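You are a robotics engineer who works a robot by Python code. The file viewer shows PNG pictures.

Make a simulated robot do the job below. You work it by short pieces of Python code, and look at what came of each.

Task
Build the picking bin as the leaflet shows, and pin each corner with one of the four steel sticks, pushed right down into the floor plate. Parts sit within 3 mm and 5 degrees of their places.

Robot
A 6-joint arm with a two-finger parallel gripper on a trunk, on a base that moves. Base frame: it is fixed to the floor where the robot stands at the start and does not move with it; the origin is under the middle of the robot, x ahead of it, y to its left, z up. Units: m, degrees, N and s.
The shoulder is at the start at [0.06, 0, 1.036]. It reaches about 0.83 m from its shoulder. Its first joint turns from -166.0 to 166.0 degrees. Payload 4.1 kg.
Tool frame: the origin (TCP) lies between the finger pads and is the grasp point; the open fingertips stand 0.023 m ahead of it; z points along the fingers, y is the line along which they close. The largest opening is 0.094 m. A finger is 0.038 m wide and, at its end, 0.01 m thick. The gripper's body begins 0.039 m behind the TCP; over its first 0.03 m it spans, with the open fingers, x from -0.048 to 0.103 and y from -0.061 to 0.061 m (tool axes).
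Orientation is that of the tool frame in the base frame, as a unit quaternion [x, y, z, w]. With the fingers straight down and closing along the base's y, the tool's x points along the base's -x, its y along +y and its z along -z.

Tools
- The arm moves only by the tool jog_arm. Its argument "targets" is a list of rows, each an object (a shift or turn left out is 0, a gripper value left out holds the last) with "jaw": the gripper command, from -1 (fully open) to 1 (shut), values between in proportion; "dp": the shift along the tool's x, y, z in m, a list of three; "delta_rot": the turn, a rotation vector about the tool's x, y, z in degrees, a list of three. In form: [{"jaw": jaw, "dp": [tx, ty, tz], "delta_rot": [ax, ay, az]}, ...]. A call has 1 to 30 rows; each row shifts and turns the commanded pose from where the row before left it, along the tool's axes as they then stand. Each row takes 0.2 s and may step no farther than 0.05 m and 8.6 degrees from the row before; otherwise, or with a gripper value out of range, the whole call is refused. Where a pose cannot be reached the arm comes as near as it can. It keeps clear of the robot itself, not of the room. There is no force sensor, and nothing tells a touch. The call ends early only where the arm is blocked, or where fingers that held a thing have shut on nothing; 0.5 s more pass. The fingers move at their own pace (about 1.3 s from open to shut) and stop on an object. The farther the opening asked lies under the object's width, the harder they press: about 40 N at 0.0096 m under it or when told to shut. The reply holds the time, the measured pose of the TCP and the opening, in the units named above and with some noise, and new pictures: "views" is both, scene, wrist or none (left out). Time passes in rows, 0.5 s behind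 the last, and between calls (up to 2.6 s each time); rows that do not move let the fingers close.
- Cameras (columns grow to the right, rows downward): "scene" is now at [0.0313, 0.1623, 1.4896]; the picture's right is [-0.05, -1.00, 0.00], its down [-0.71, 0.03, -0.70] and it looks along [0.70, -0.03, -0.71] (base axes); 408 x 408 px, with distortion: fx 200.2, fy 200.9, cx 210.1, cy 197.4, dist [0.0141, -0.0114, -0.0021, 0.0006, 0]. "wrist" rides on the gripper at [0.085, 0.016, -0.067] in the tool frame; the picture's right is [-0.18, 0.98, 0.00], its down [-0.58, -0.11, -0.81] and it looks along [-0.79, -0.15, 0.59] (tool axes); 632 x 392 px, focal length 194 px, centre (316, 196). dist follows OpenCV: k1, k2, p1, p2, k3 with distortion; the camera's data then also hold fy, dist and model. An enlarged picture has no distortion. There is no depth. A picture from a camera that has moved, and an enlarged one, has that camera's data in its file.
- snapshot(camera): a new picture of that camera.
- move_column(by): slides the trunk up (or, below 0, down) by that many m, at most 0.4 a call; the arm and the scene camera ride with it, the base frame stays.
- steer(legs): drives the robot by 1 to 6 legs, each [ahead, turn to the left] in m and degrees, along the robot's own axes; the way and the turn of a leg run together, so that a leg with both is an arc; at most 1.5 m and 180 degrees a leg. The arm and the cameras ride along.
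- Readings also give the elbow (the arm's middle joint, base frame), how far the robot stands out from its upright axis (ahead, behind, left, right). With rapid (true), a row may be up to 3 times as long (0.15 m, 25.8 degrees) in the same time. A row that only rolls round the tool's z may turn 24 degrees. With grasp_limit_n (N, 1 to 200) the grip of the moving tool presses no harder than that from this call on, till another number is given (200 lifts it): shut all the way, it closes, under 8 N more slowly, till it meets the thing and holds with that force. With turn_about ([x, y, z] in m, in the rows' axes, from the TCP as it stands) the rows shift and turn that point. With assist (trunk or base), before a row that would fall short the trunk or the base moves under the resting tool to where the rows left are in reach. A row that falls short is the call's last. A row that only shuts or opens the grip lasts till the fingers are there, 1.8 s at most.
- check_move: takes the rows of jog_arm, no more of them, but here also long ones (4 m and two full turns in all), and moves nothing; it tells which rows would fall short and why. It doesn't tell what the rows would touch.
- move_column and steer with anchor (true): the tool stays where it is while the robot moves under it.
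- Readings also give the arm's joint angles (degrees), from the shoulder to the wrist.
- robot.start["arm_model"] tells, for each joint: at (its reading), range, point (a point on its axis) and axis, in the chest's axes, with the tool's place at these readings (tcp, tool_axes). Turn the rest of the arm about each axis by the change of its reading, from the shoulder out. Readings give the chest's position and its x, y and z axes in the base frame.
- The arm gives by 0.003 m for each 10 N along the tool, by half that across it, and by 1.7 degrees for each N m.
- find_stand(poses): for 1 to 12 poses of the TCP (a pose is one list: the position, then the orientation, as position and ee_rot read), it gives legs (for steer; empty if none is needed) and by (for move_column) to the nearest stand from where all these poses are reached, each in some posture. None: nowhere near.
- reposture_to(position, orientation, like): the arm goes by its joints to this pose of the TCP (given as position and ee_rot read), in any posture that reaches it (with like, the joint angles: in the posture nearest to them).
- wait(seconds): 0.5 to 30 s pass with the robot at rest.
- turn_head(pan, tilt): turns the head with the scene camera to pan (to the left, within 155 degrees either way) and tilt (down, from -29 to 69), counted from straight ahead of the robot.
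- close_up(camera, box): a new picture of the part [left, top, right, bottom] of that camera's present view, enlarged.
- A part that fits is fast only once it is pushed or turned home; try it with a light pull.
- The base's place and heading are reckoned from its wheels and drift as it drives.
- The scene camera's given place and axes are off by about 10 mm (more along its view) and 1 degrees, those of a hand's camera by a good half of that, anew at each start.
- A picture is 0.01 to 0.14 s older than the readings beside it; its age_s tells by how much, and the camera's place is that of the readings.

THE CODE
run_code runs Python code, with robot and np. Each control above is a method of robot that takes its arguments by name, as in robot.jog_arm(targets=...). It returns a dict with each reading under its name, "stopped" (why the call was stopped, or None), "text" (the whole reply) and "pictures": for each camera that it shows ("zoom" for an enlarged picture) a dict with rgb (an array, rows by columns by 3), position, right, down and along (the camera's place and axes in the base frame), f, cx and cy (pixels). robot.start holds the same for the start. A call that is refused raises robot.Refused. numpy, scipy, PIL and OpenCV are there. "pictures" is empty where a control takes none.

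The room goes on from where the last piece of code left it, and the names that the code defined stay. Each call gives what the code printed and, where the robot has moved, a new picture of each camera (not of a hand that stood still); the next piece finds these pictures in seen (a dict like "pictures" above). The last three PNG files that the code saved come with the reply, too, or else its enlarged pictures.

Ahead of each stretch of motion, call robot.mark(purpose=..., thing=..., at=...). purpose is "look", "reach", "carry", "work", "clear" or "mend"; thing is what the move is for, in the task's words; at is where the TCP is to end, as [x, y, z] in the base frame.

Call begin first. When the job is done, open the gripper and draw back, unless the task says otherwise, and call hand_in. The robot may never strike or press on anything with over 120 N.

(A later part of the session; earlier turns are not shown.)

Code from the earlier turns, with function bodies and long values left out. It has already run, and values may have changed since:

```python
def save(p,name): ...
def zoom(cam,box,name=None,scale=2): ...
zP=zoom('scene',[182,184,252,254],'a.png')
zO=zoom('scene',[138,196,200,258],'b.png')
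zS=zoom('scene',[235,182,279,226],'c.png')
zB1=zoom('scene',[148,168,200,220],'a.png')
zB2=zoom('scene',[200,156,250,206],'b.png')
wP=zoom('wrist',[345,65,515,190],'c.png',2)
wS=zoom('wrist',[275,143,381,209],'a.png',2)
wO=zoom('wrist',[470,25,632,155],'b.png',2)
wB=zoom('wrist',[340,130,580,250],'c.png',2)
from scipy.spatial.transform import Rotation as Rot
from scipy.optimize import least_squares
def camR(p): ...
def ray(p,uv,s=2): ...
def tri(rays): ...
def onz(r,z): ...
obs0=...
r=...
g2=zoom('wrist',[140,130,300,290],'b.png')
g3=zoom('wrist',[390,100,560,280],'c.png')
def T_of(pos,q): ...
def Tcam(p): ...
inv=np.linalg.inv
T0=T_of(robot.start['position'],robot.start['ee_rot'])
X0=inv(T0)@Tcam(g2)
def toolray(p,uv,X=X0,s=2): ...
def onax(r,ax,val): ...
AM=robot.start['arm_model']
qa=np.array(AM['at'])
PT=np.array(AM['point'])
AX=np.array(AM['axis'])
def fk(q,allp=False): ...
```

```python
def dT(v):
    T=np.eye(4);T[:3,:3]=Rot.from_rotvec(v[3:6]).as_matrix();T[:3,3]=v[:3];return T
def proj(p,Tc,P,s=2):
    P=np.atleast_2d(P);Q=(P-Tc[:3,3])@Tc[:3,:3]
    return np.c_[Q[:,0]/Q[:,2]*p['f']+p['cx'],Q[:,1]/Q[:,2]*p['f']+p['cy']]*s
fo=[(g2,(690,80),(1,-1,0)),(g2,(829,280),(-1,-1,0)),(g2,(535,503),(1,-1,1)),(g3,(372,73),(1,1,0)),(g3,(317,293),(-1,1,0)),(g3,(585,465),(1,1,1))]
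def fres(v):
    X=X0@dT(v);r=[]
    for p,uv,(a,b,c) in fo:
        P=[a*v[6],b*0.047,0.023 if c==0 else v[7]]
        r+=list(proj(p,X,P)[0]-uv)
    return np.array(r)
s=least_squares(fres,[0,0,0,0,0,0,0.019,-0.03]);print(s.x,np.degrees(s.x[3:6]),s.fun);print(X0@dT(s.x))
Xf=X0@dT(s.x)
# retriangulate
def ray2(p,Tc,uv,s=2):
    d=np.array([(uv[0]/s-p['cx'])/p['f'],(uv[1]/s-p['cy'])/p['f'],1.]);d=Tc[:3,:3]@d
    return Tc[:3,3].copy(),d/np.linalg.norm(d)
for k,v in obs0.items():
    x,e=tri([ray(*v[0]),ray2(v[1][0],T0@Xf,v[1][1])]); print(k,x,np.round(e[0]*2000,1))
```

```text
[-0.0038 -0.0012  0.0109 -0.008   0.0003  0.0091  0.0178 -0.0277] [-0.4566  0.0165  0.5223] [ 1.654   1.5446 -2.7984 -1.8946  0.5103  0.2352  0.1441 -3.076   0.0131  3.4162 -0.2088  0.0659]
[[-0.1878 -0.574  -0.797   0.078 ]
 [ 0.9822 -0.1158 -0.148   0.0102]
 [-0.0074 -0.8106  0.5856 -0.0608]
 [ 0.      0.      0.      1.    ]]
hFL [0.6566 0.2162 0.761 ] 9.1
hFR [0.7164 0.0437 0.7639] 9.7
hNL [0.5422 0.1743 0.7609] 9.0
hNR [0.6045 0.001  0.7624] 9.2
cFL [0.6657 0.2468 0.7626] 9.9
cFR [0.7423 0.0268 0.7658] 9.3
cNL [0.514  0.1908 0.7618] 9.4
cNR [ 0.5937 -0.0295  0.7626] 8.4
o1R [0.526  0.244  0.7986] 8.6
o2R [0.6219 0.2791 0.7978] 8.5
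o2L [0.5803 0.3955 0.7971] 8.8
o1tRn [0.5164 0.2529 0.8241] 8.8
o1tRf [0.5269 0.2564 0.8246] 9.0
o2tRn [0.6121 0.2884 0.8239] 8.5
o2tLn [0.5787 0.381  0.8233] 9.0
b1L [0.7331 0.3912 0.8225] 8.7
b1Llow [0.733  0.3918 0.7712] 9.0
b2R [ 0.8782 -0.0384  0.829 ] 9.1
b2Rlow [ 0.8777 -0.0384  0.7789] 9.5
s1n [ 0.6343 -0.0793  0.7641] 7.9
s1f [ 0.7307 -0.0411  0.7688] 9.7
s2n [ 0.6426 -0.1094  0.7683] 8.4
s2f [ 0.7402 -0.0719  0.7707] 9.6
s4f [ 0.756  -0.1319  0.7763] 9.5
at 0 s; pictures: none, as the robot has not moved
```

```python
def ik(T,q0):
    idx=[0,1,3,4,5,6]
    def res(x):
        q=np.zeros(7);q[idx]=x;F=fk(q)
        return np.r_[(F[:3,3]-T[:3,3])*1000,Rot.from_matrix(F[:3,:3].T@T[:3,:3]).as_rotvec()*200]
    s=least_squares(res,np.array(q0,float)[idx]);q=np.zeros(7);q[idx]=s.x
    return q,np.linalg.norm(s.fun)
def Rz(d): return Rot.from_euler('z',d,degrees=True).as_matrix()
def Ry(d): return Rot.from_euler('y',d,degrees=True).as_matrix()
def Rx(d): return Rot.from_euler('x',d,degrees=True).as_matrix()
def TT(R,p):
    T=np.eye(4);T[:3,:3]=R;T[:3,3]=p;return T
RD=np.diag([-1.,1,-1])
K0=TT(Rz(20),[0.63,0.109,0.762])
A=28
Rpick=Ry(-A)@RD
def Rins(az): return Rz(az-180)@Ry(90)@Rpick
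print(Rpick,Rins(90))
poses={'b1':(Rz(90)@RD,[0.19,0.136,0.05],[0,40,0,60,0,70,-90]),'b1u':(Rz(90)@RD,[0.19,0.136,0.13],[0,40,0,60,0,70,-90]),
'b2':(Rz(90)@RD,[0.19,-0.135,0.05],[0,40,0,60,0,70,-90]),
'bN':(Rz(90)@RD,[-0.06,0,0.06],[0,10,0,110,0,70,-90]),
'o1':(Rz(90)@RD,[-0.05,0.22,0.05],[0,10,0,110,0,70,-90]),
'oL':(RD,[0,0.09,0.06],[0,10,0,110,0,70,0]),
's1':(Rpick,[-0.03,-0.176,0.02],[0,10,0,110,0,40,0]),'s4':(Rpick,[-0.03,-0.272,0.02],[0,10,0,110,0,40,0])}
for n,(u,v) in dict(FL=(.06,.09),NL=(-.06,.09),FR=(.06,-.09),NR=(-.06,-.09)).items():
    poses['i'+n]=(Rins(90),[u,v-0.02,0.11],[0,20,0,100,-70,80,100])
for fw in (0.17,0.2):
    C=TT(np.eye(3),[fw,0,1.036]);print(fw,inv(K0)@np.r_[fw+0.06,0,1.036,1])
    for n,(R,p,q0) in poses.items():
        q,e=ik(inv(C)@K0@TT(R,p),q0);print(n,np.round(q),round(e,2))
sc=robot.start['pictures']['scene']
for uv,z in [((194,323),0.3),((194,323),0.2),((168,313),0),((327,242),0),((125,276),0.742),((300,212),0.742)]:
    P=onz(ray(sc,uv,1),z);print(P,(inv(K0)@np.r_[P,1])[:3])
```

```text
[[-0.8829  0.      0.4695]
 [ 0.      1.      0.    ]
 [-0.4695  0.     -0.8829]] [[-0.      1.     -0.    ]
 [ 0.4695  0.      0.8829]
 [ 0.8829  0.     -0.4695]]
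0.17 [-0.4132  0.0344  0.274   1.    ]
b1 [-30.  67.   0.  53.   0.  60. -80.] 0.0
b1u [-30.  59.   0.  53.  -0.  67. -80.] 0.0
b2 [  -4.   71.    0.   44.    0.   64. -106.] 0.0
bN [-14.  29.   0. 127.   0.  24. -96.] 0.0
o1 [-47.  36.   0. 115.  -0.  29. -63.] 0.0
oL [-28.  36.   0. 113.  -0.  31.   8.] 0.0
s1 [ 15.  41.   0. 122. -69. -17.  36.] 0.0
s4 [  26.   46.    0.  108. -104.  -20.   63.] 0.0
iFL [-6. 50.  0. 94. 62. 75. 36.] 0.0
iNL [ -1.  38.   0. 121.  63.  70.  20.] 0.0
iFR [12. 60.  0. 73. 48. 91. 38.] 0.0
iNR [ 20.  47.   0. 101.  42.  85.  24.] 0.0
0.2 [-0.385   0.0241  0.274   1.    ]
b1 [-31.  61.   0.  65.   0.  54. -79.] 0.0
b1u [-31.  53.   0.  65.  -0.  62. -79.] 0.0
b2 [  -5.   63.    0.   60.    0.   57. -105.] 0.0
bN [-16.  26.   0. 133.   0.  21. -94.] 0.0
o1 [-50.  34.   0. 119.   0.  27. -60.] 0.0
oL [-30.  33.   0. 119.   0.  28.  10.] 0.0
s1 [ 16.  39.   0. 128. -60. -19.  26.] 0.0
s4 [ 27.  44.   0. 114. -96. -20.  53.] 0.0
iFL [ -6.  47.   0. 102.  64.  73.  32.] 0.0
iNL [ -1.  36.   0. 128.  64.  68.  17.] 0.0
iFR [13. 56.  0. 82. 48. 89. 34.] 0.0
iNR [ 22.  44.   0. 107.  42.  82.  21.] 0.0
[0.2937 0.2333 0.3   ] [-0.2735  0.2319 -0.462 ]
[0.3157 0.2393 0.2   ] [-0.2507  0.2299 -0.562 ]
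[0.4255 0.4246 0.    ] [-0.0842  0.3665 -0.762 ]
[ 0.9091 -0.878   0.    ] [-0.0753 -1.0229 -0.762 ]
[0.3621 0.4688 0.742 ] [-0.1287  0.4297 -0.02  ]
[ 0.6426 -0.3045  0.742 ] [-0.1296 -0.3929 -0.02  ]
at 0 s; pictures: none, as the robot has not moved
```

```python
V0=dict(zP=zP,zO=zO,zS=zS,zB1=zB1,zB2=zB2,wP=wP,wS=wS,wO=wO,wB=wB)
robot.mark(purpose='reach',thing='first blue long wall',at=[0.5875,-0.081,1.039])
r=robot.steer(legs=[[0.19,0]]);print(r['text']); R1=r
a1=zoom('scene',[125,195,300,345],'a.png')
print({k:v for k,v in a1.items() if k!='rgb'})
```

```text
clock: 1.8
position: [0.5902, -0.083, 1.0385]
ee_rot: [-0.001, 1.0, 0.0, 0.0]
opening: 0.0938
joint angles: [13.6, -0.2, 0.0, 119.3, 0.0, 61.0, -13.6]
elbow: [0.2836, -0.0085, 1.345]
trunk travel left (down, up): [-0.466, 0.124]
robot x, y, heading: [0.1912, -0.0043, 0.1]
stands out: [0.446, 0.255, 0.276, 0.268]
chest position: [0.1923, -0.0014, 1.0361]
chest axes: [[1.0, 0.0038, -0.0005], [-0.0038, 1.0, 0.0], [0.0005, 0.0, 1.0]]
head pan, tilt: [-2.6, 45.6]
{'position': array([0.2233, 0.1614, 1.4896]), 'right': array([-0.0418, -0.9991,  0.0001]), 'down': array([-0.7144,  0.0298, -0.6991]), 'along': array([ 0.6985, -0.0292, -0.715 ]), 'f': 467.3, 'cx': 198.6, 'cy': 34.8, 'age_s': 0.036}
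at 2 s; pictures: scene, wrist, a.png
```

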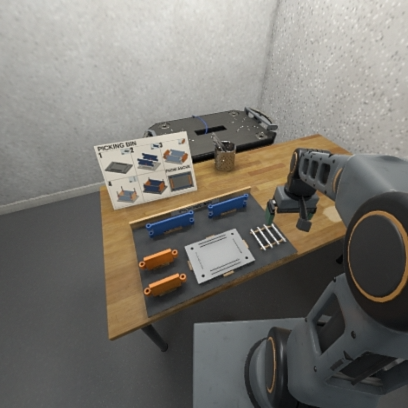

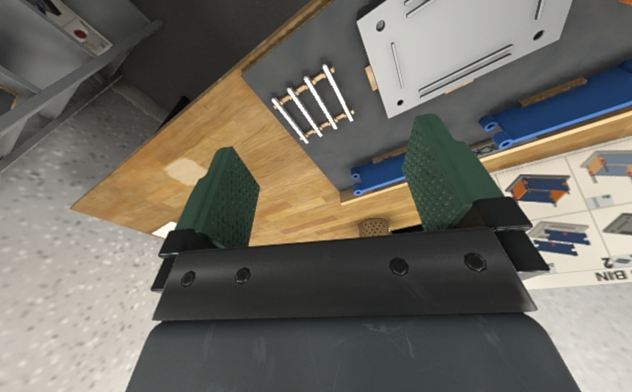

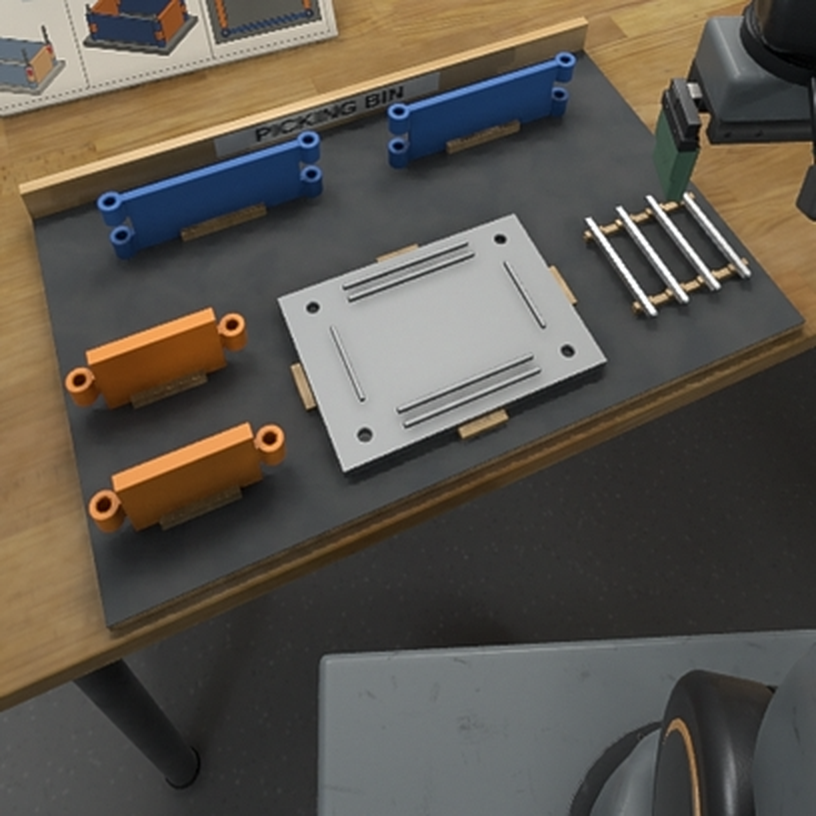

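```python
V1={}
V1['sP']=zoom('scene',[181,219,259,297],'a.png',3)
V1['sO']=zoom('scene',[130,238,198,306],'b.png',3)
V1['sS']=zoom('scene',[238,206,298,266],'c.png',3)
```

```text
at 2 s; pictures: a.png, b.png, c.png
```

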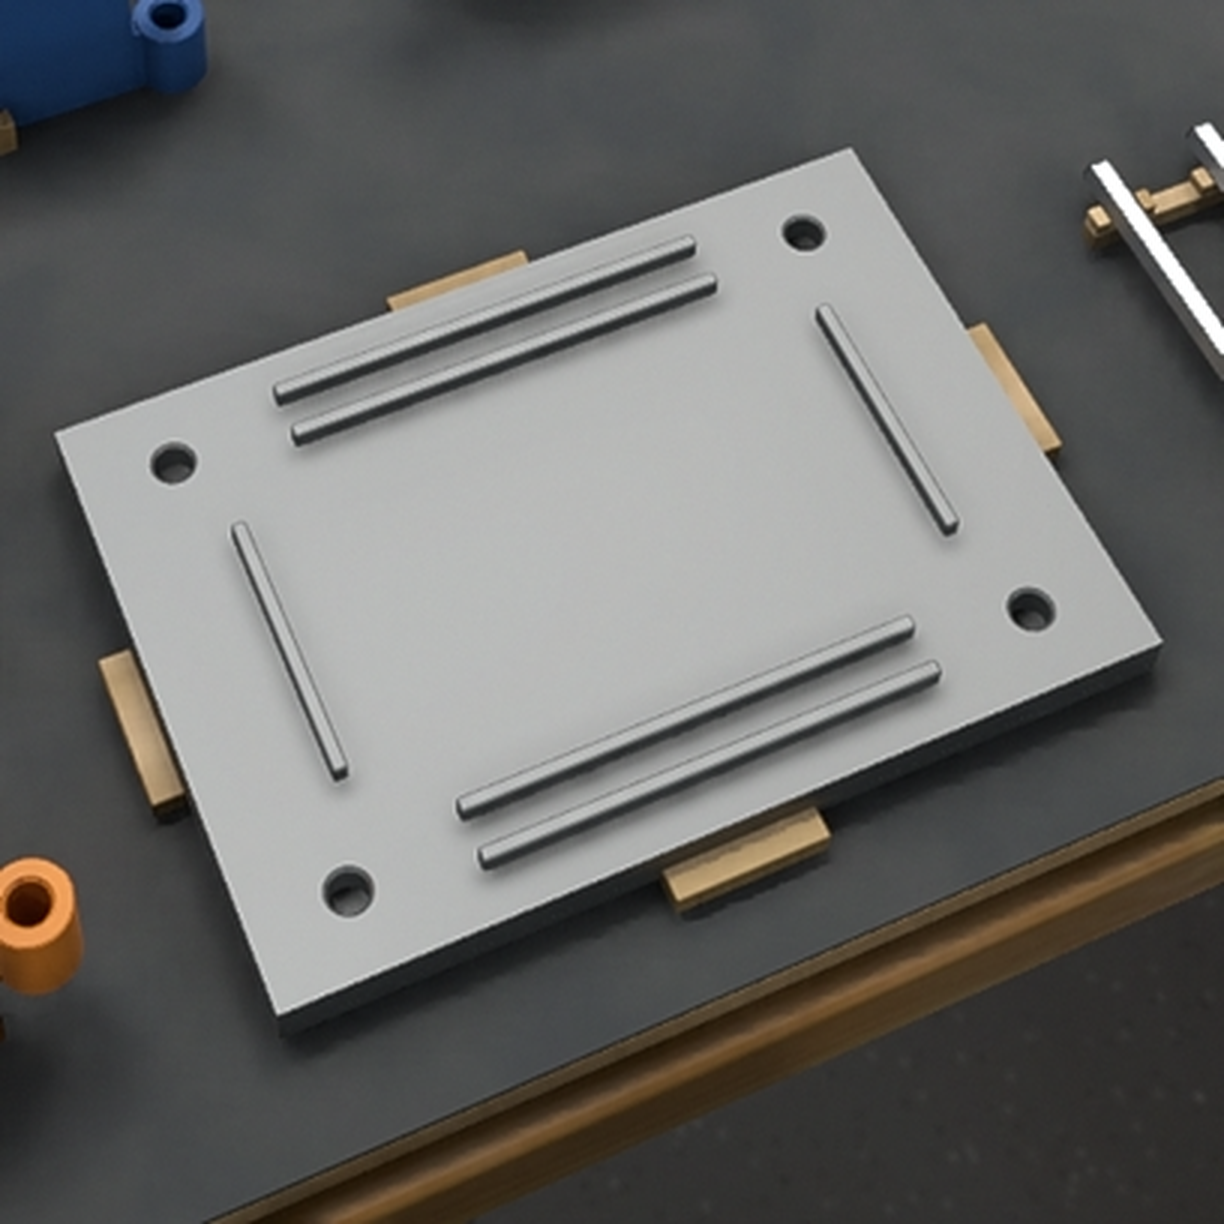

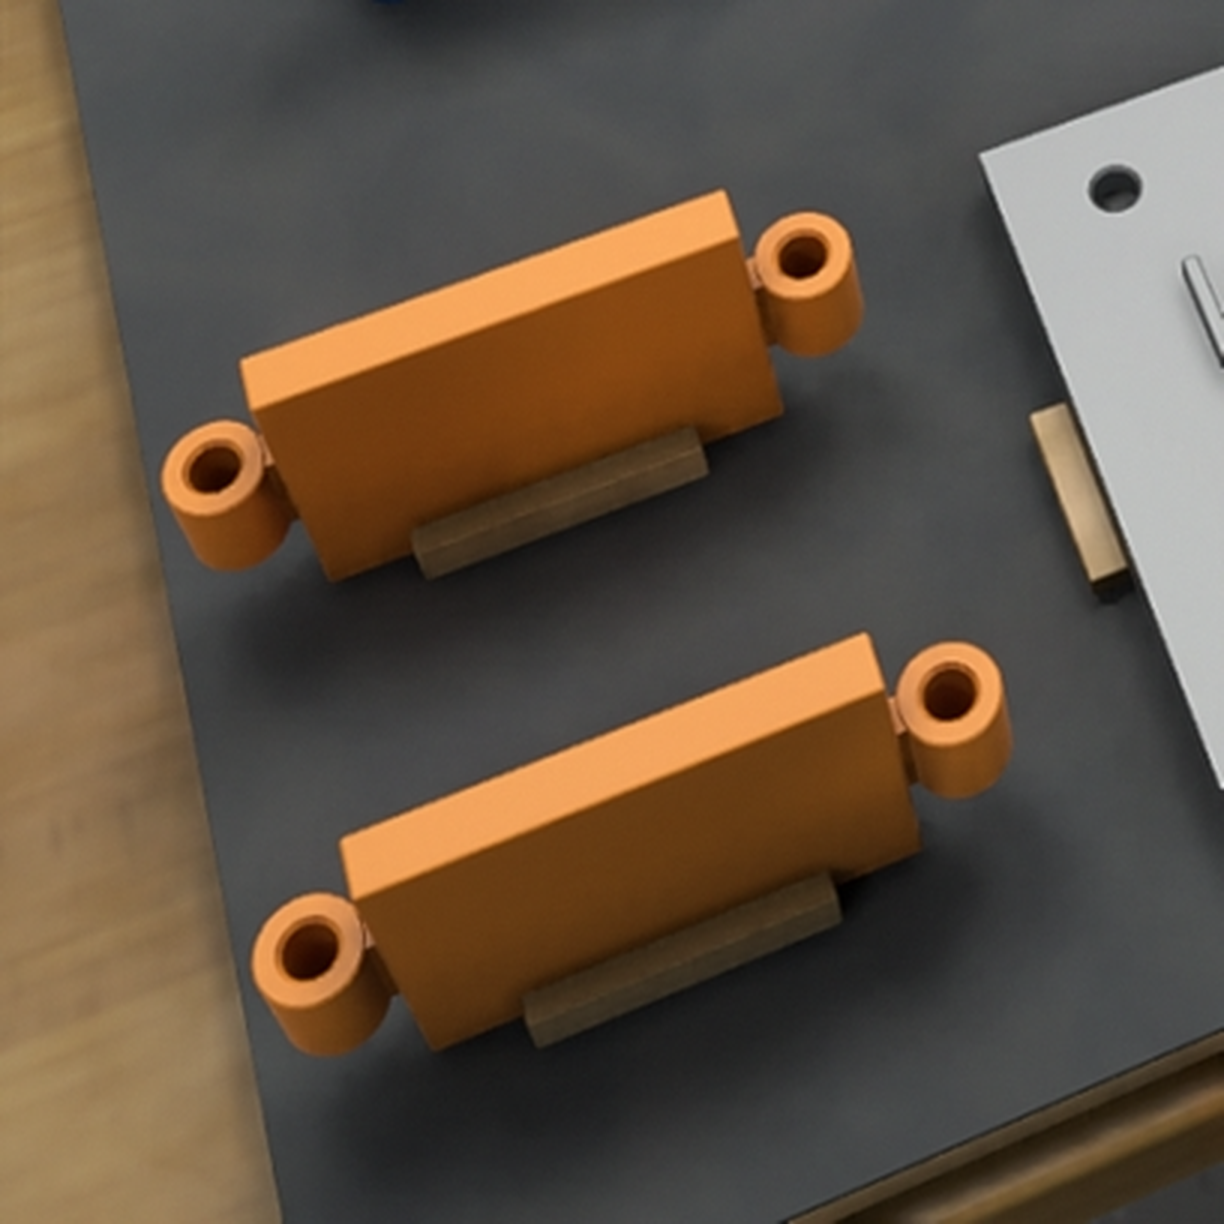

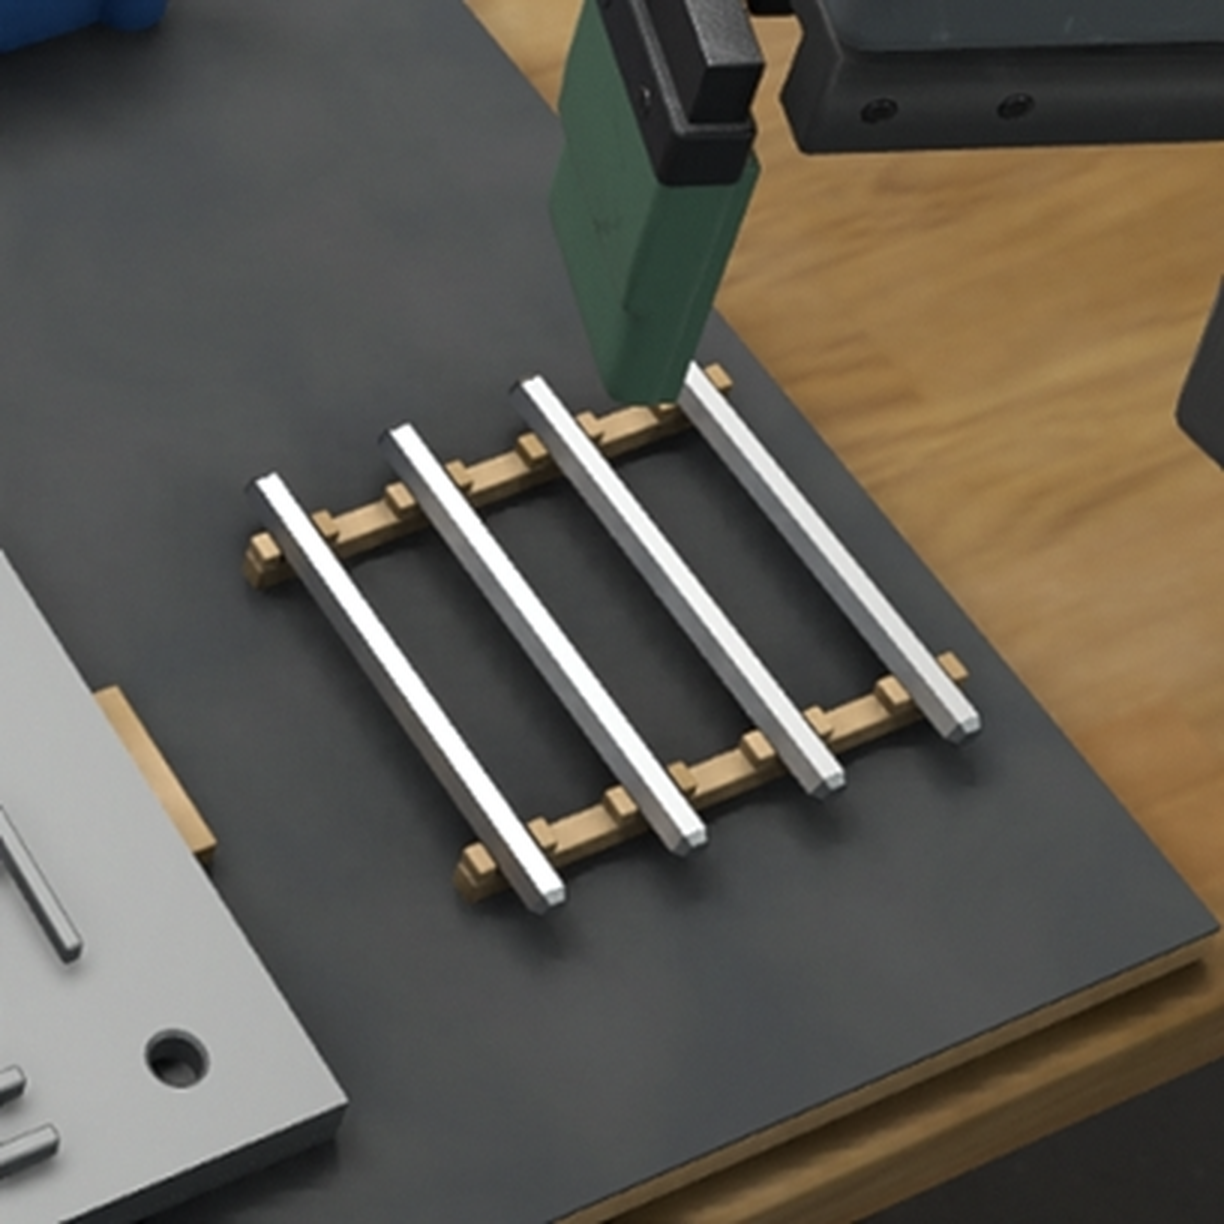

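```python
V1['sB1']=zoom('scene',[140,194,200,254],'a.png',3)
V1['sB2']=zoom('scene',[198,177,258,237],'b.png',3)
V1['wP']=zoom('wrist',[350,0,580,140],'c.png',2)
```

```text
at 2 s; pictures: a.png, b.png, c.png
```

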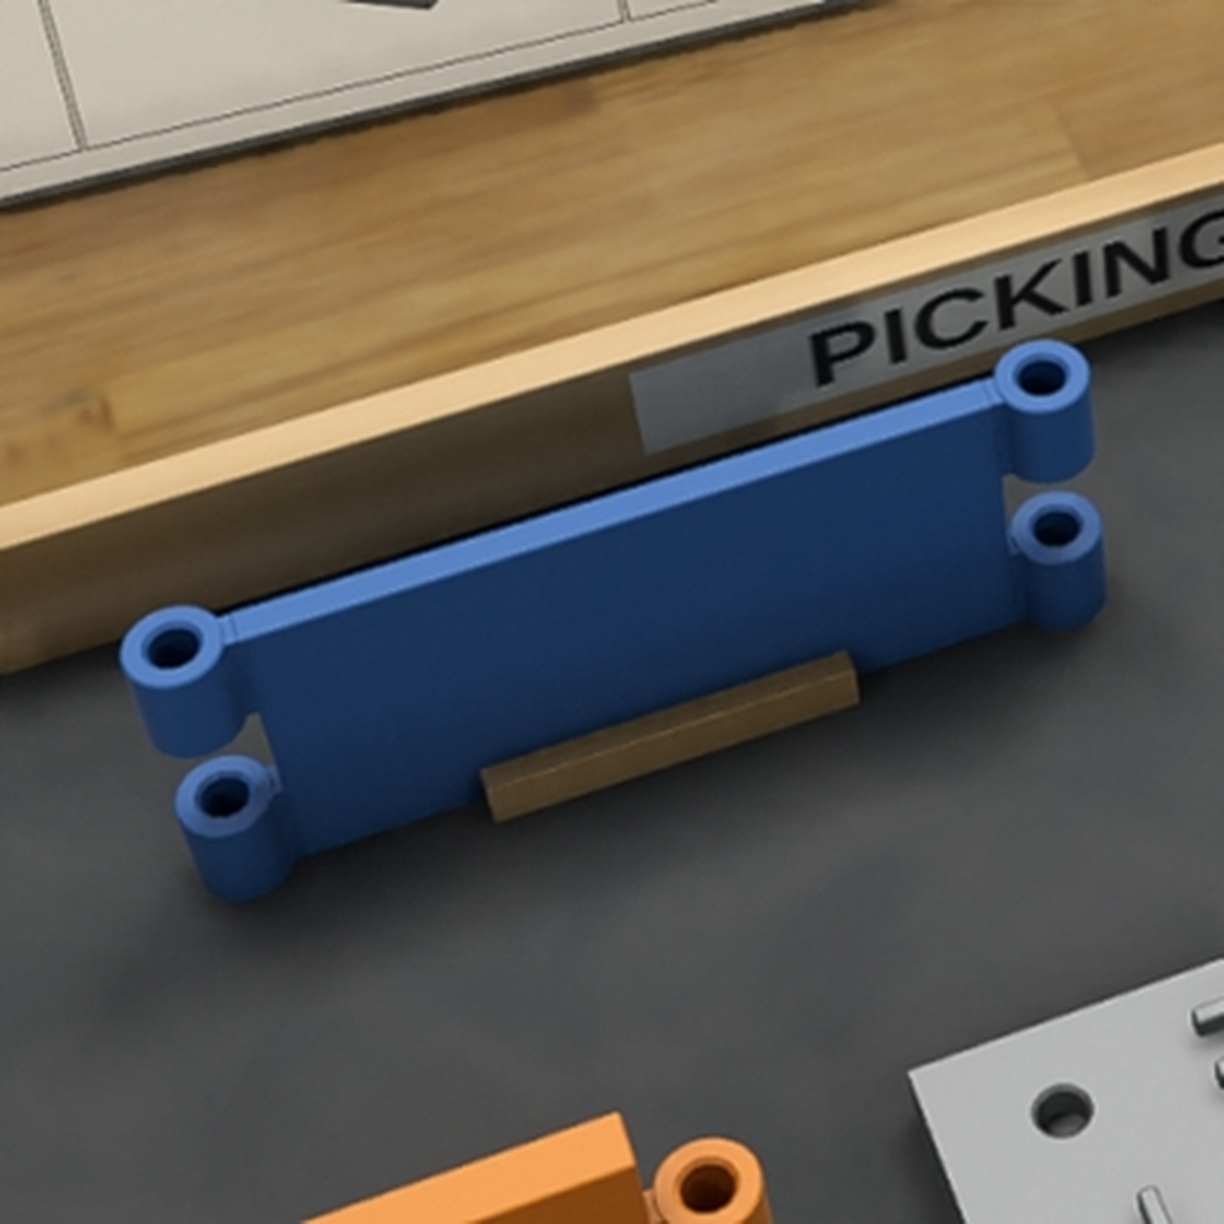

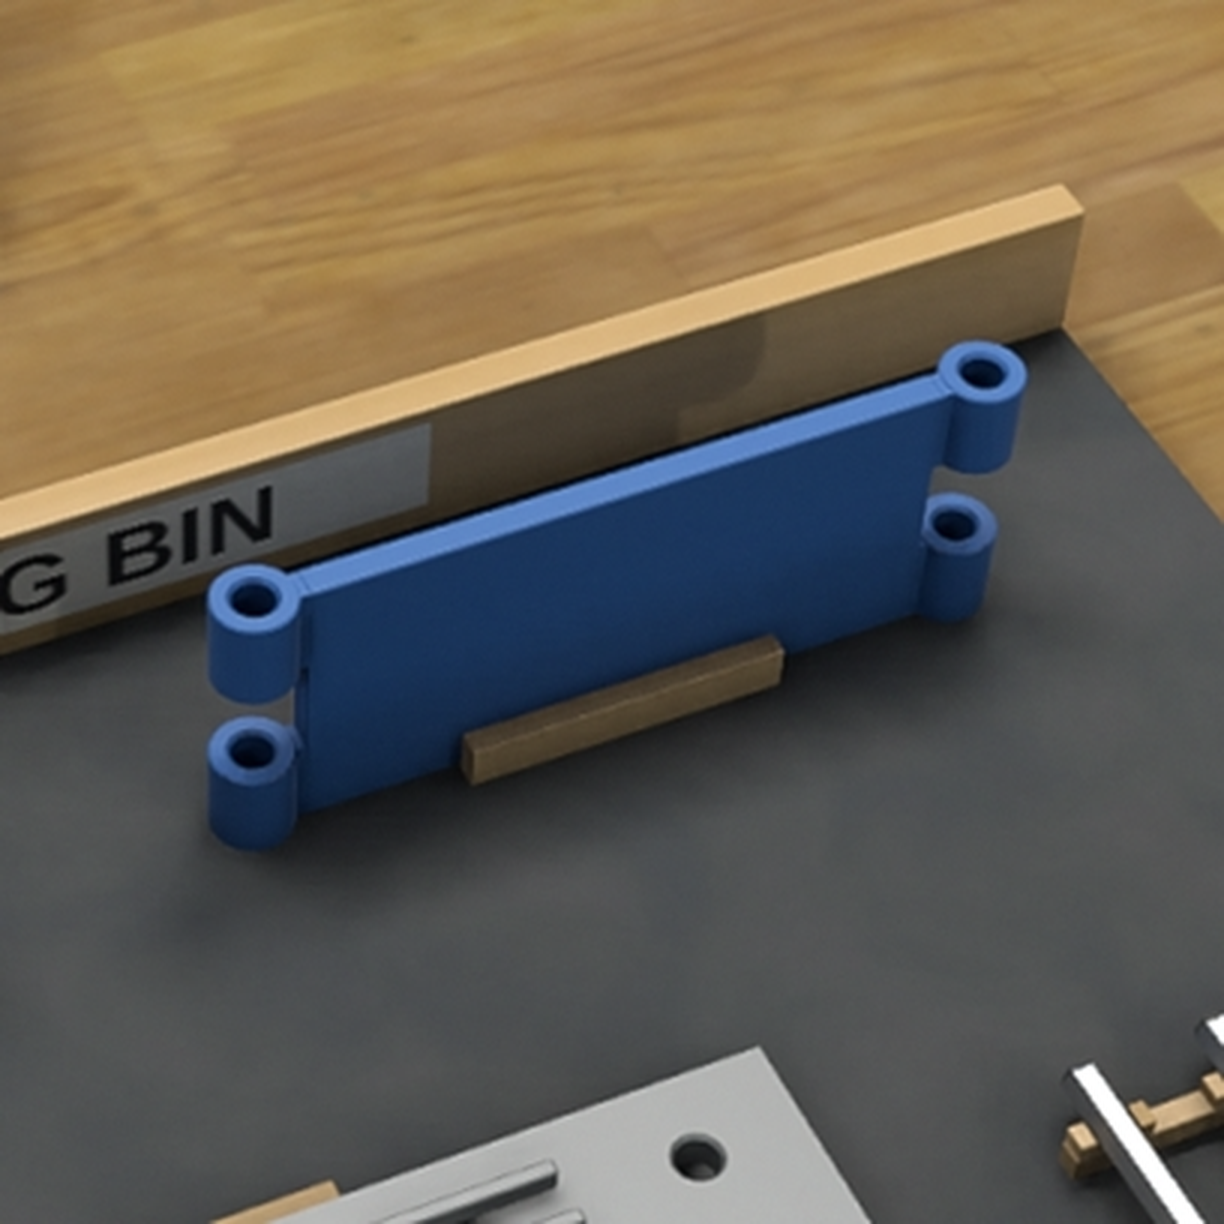

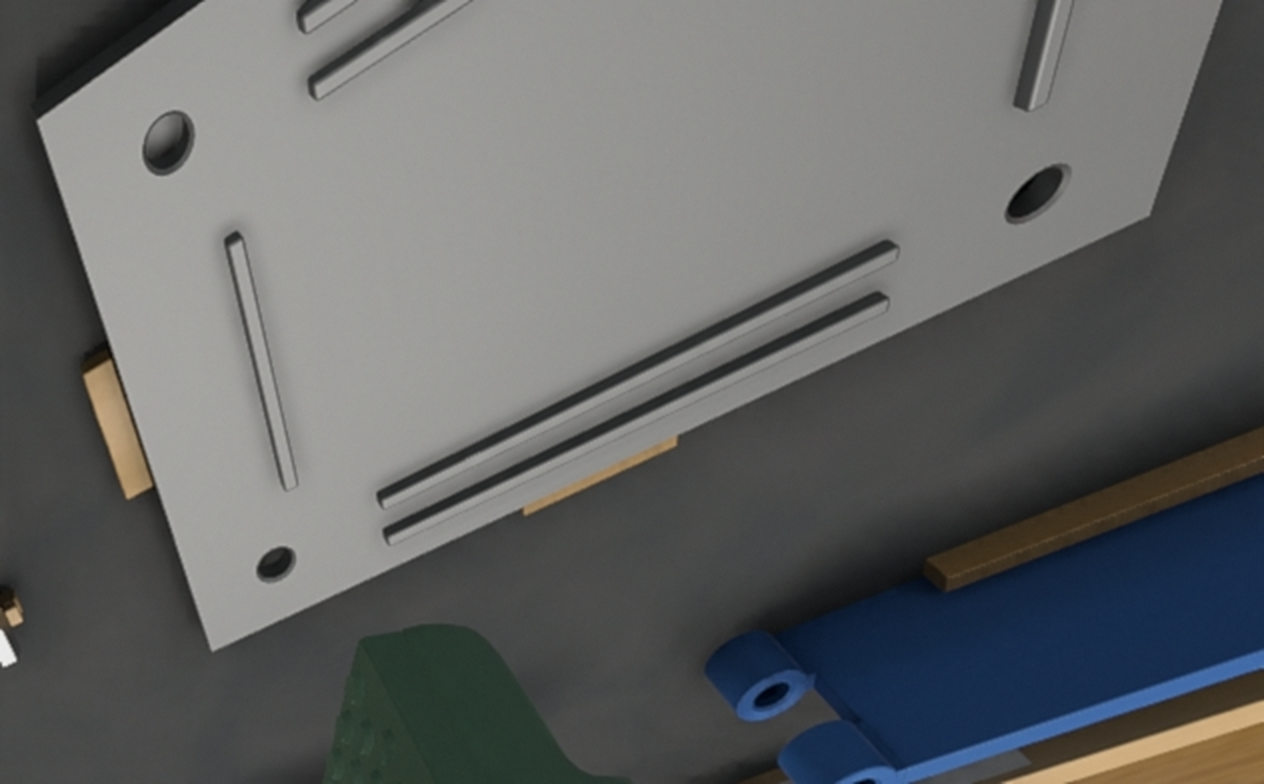

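```python
V1['wS']=zoom('wrist',[235,55,395,155],'a.png',2)
V1['wB1']=zoom('wrist',[470,50,632,155],'b.png',2)
V1['wB2']=zoom('wrist',[325,140,431,206],'c.png',2)
```

```text
at 2 s; pictures: a.png, b.png, c.png
```

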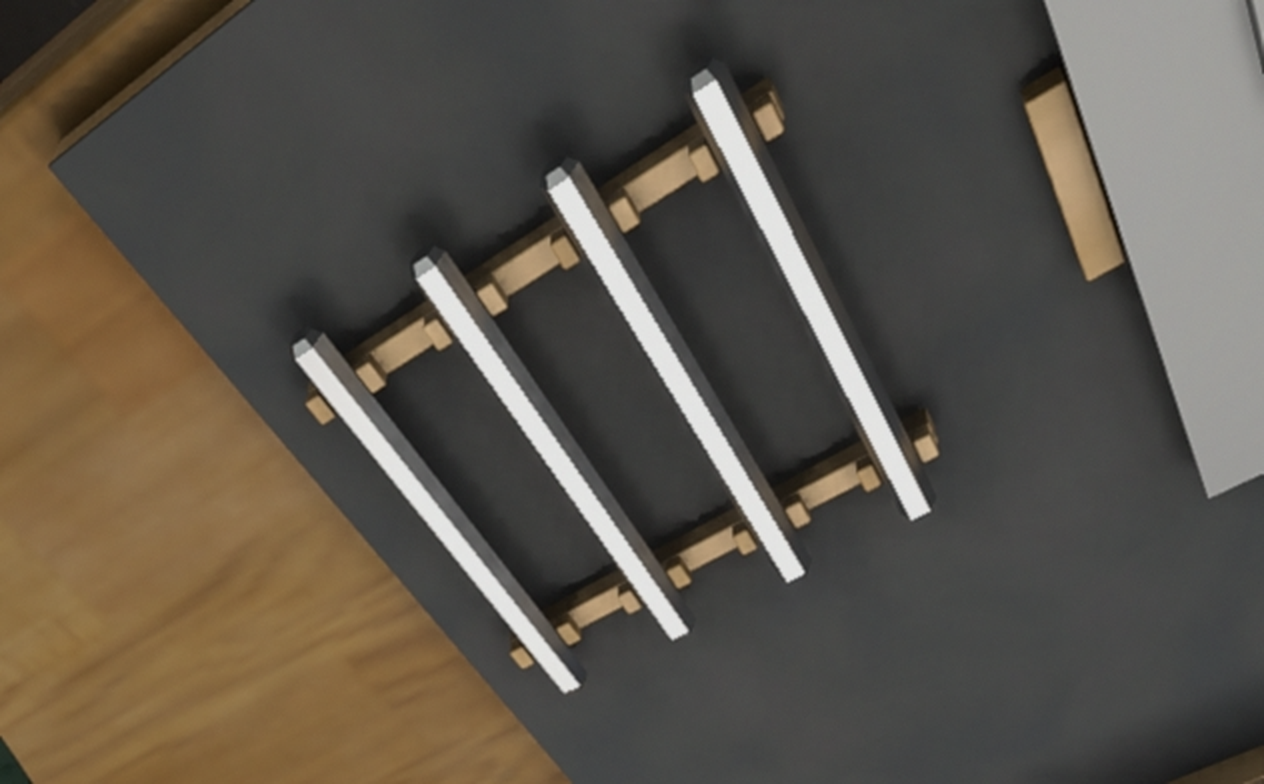

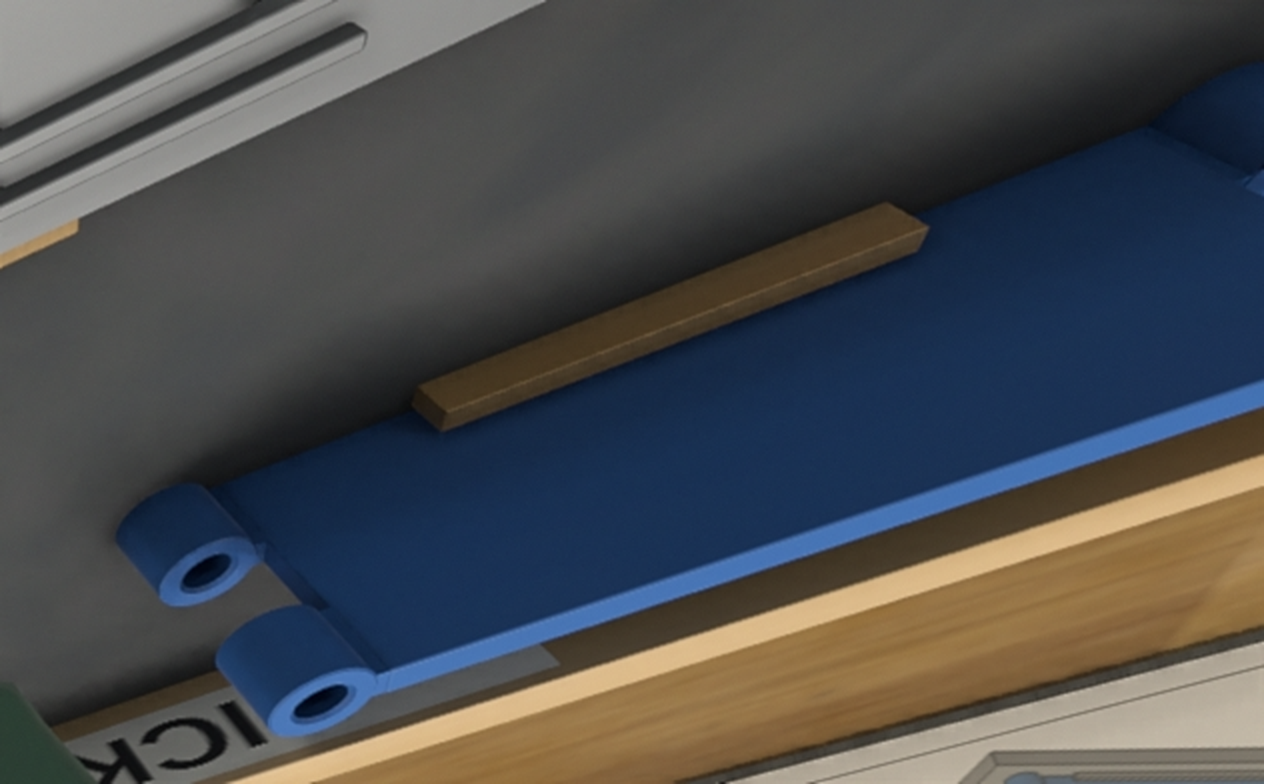

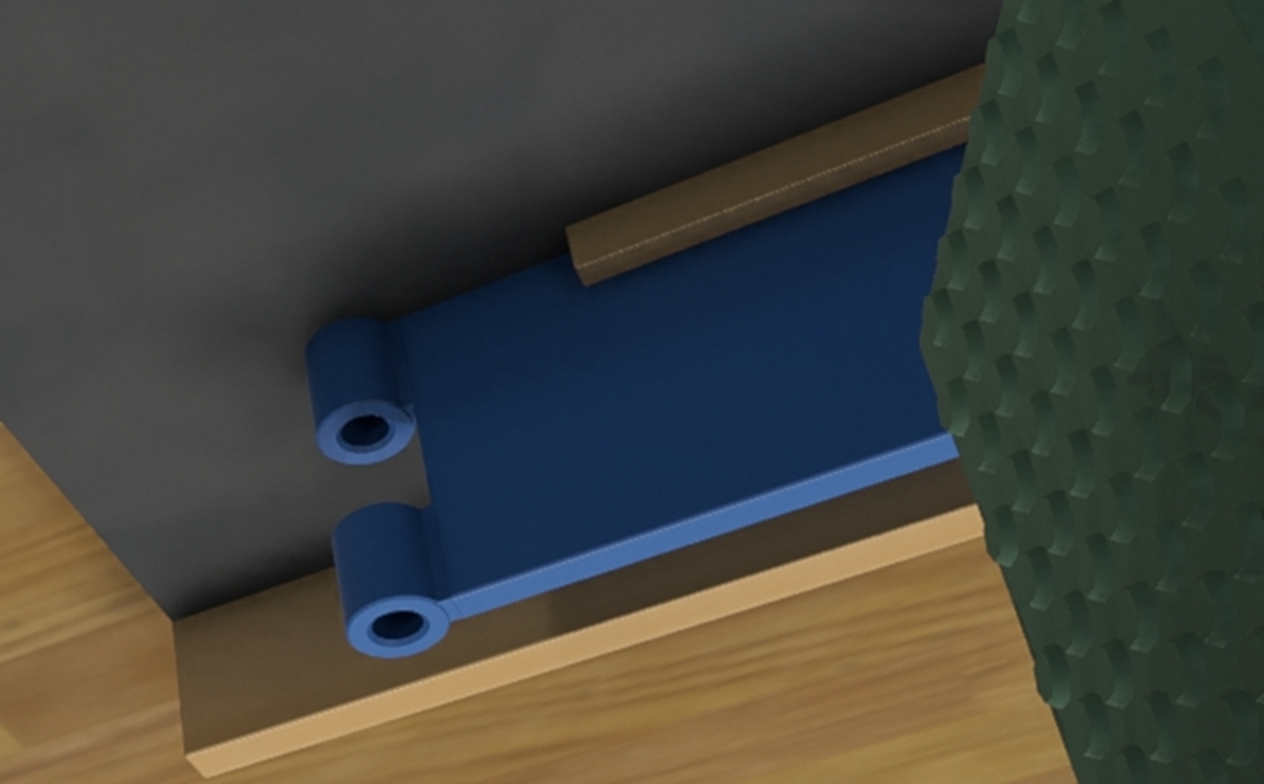

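```python
OB=[] # (view, pic, name, uv, scale)
for k,v in obs0.items():
    OB.append(('S0',v[0][0],k,v[0][1],2));OB.append(('W0',v[1][0],k,v[1][1],2))
def add(view,p,s,**kw):
    for k,uv in kw.items(): OB.append((view,p,k,uv,s))
add('S0',zB1,2,b1R=(688,235),b1Rlow=(696,350));add('S0',zB2,2,b2L=(141,365),b2Llow=(141,485.5));add('S0',zO,2,o1L=(235,579),o1bLn=(306,668),o2bLn=(236,425),o2bRn=(513,338),o1bRn=(602,567))
add('W0',wO,2,o1bRn=(671,270),o2bRn=(590,562),o2bLn=(1020,408),o1bLn=(1229,28))
add('S1',V1['sP'],3,hFL=(173.5,462.5),hFR=(803.5,233),hNL=(348.5,891),hNR=(1031,609),cFL=(54,434),cFR=(851,148),cNL=(279,1017),cNR=(1163,642))
add('S1',V1['sO'],3,o2L=(213,468),o2R=(802.5,255),o1L=(310,951),o1R=(950,693),o1tRn=(886,692),o1tRf=(866,632),o2tRn=(741,238),o2tLn=(252,411),o1bLn=(435,1052),o2bLn=(332,582),o2bRn=(782,413),o1bRn=(920,849))
add('S1',V1['sB1'],3,b1L=(173,646),b1Llow=(224,796),b1R=(1042,375),b1Rlow=(1057,527))
add('S1',V1['sB2'],3,b2L=(253,598),b2Llow=(252,750),b2R=(982,372),b2Rlow=(955,523))
add('S1',V1['sS'],3,s1n=(552,888),s1f=(266,478),s2n=(694,829),s2f=(400,428),s3n=(832,772),s3f=(532,379),s4n=(967,716),mNR=(1221,928))
add('W1',V1['wP'],2,hNR=(168,143),hFR=(276,564),hFL=(1038,194),cNR=(37,121),cFR=(213,651),cFL=(1150,215))
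add('W1',V1['wS'],2,s1n=(706,90),s1f=(919,515),s2n=(561,185),s2f=(794,578),s3n=(428,271),s3f=(679,636),s4n=(307,352),s4f=(571,689),mNR=(49,165))
add('W0',wS,2,s3n=(447,312),s3f=(681,581),s4n=(314,372),mNR=(64,212));add('S0',zS,2,s3f=(370,228))
add('W1',V1['wB1'],2,b1R=(322,701),b1Rlow=(208,571));add('W1',V1['wB2'],2,b2R=(398,627),b2Rlow=(364,432))
names=sorted({o[2] for o in OB});views=['S0','W0','S1','W1']
C0={v:inv(K0)@Tcam([o[1] for o in OB if o[0]==v][0]) for v in views}
P0={n:tri([ray2(o[1],C0[o[0]],o[3],o[4]) for o in OB if o[2]==n])[0] for n in names}
def unp(x):
    C={v:C0[v]@dT(x[6*i:6*i+6]) for i,v in enumerate(views)}
    P={n:x[24+3*i:27+3*i] for i,n in enumerate(names)};return C,P
def res(x):
    C,P=unp(x);r=[(proj(o[1],C[o[0]],P[o[2]],1)[0]-np.array(o[3])/o[4]) for o in OB]
    H=np.array([P[n] for n in('hFL','hFR','hNL','hNR')]);Cn=np.array([P[n] for n in('cFL','cFR','cNL','cNR')])
    g=np.r_[H.mean(0)[:2],H[:,2]*.3,Cn[:,2]*.3,(H[0]-H[1]+H[2]-H[3])[:2]/2-[0,0.18]]*1e4
    return np.r_[np.concatenate(r),g]
s=least_squares(res,np.r_[np.zeros(24),np.concatenate([P0[n] for n in names])],loss='soft_l1',f_scale=0.5)
CV,PK=unp(s.x);print('rms',np.sqrt((s.fun**2).mean()))
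for n in names: print(n,np.round(PK[n]*1000,1))
for v in views: print(v,CV[v][:3,3])
print(np.linalg.norm(CV['S0'][:3,3]-CV['S1'][:3,3]),np.linalg.norm(CV['W0'][:3,3]-CV['W1'][:3,3]))
T1=T_of(R1['position'],R1['ee_rot'])
def show(T): return np.round(T[:3,3]*1000,1),np.round(Rot.from_matrix(T[:3,:3]).as_euler('xyz',degrees=True),2)
print(show(T0@Xf@inv(CV['W0'])),show(T1@Xf@inv(CV['W1'])),show(Tcam(zP)@inv(CV['S0'])),show(Tcam(V1['sP'])@inv(CV['S1'])),sep='\n')
```

```text
rms 0.31810847443789
b1L [188.8 224.5  59.2]
b1Llow [187.9 224.3   9.9]
b1R [189.4  44.9  58.7]
b1Rlow [188.9  44.7   9.2]
b2L [189.4 -44.7  59.3]
b2Llow [188.2 -44.6  10.3]
b2R [ 189.4 -224.5   59.5]
b2Rlow [ 188.5 -224.7    9.9]
cFL [ 79.5 115.    0. ]
cFR [  79.8 -114.8    0. ]
cNL [-79.7 115.    0. ]
cNR [ -79.6 -115.1   -0. ]
hFL [59.7 89.9 -0. ]
hFR [ 59.7 -89.9  -0. ]
hNL [-59.7  90.1  -0. ]
hNR [-59.7 -90.1   0. ]
mNR [-109.8 -299.5  -13. ]
o1L [-49.9 279.7  35.7]
o1R [-49.9 160.2  35.4]
o1bLn [-56.2 267.6 -12.3]
o1bRn [-55.  172.2 -14.1]
o1tRf [-44.  172.   60.1]
o1tRn [-55.6 172.   59.9]
o2L [ 49.7 279.8  34.7]
o2R [ 50.  159.9  34.5]
o2bLn [ 43.5 267.4 -12.5]
o2bRn [ 43.8 171.9 -13.2]
o2tLn [ 44.  267.7  59.6]
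o2tRn [ 43.8 171.7  60. ]
s1f [  47.9 -175.1    1.3]
s1n [ -56.5 -176.1   -1.1]
s2f [  47.9 -208.1    1.6]
s2n [ -57.  -208.5    0.2]
s3f [  47.8 -241.1    1.7]
s3n [ -57.6 -240.8    1.2]
s4f [  47.4 -273.7    2.2]
s4n [ -58.  -273.1    2.7]
S0 [-0.5274  0.2653  0.7094]
W0 [-0.349  -0.0577  0.3283]
S1 [-0.3492  0.1968  0.7069]
W1 [-0.1687 -0.1246  0.3272]
0.19085462911984968 0.19230250213660185
(array([627.4, 104.4, 771.6]), array([ 0.14, -0.08, 20.13]))
(array([627.5, 103.2, 772.7]), array([ 0.14, -0.09, 20.27]))
(array([613.4, 110.3, 775.3]), array([ 0.88,  0.1 , 20.69]))
(array([613.5, 110.5, 778.5]), array([ 0.85,  0.22, 20.83]))
at 2 s; pictures: none, as the robot has not moved
```

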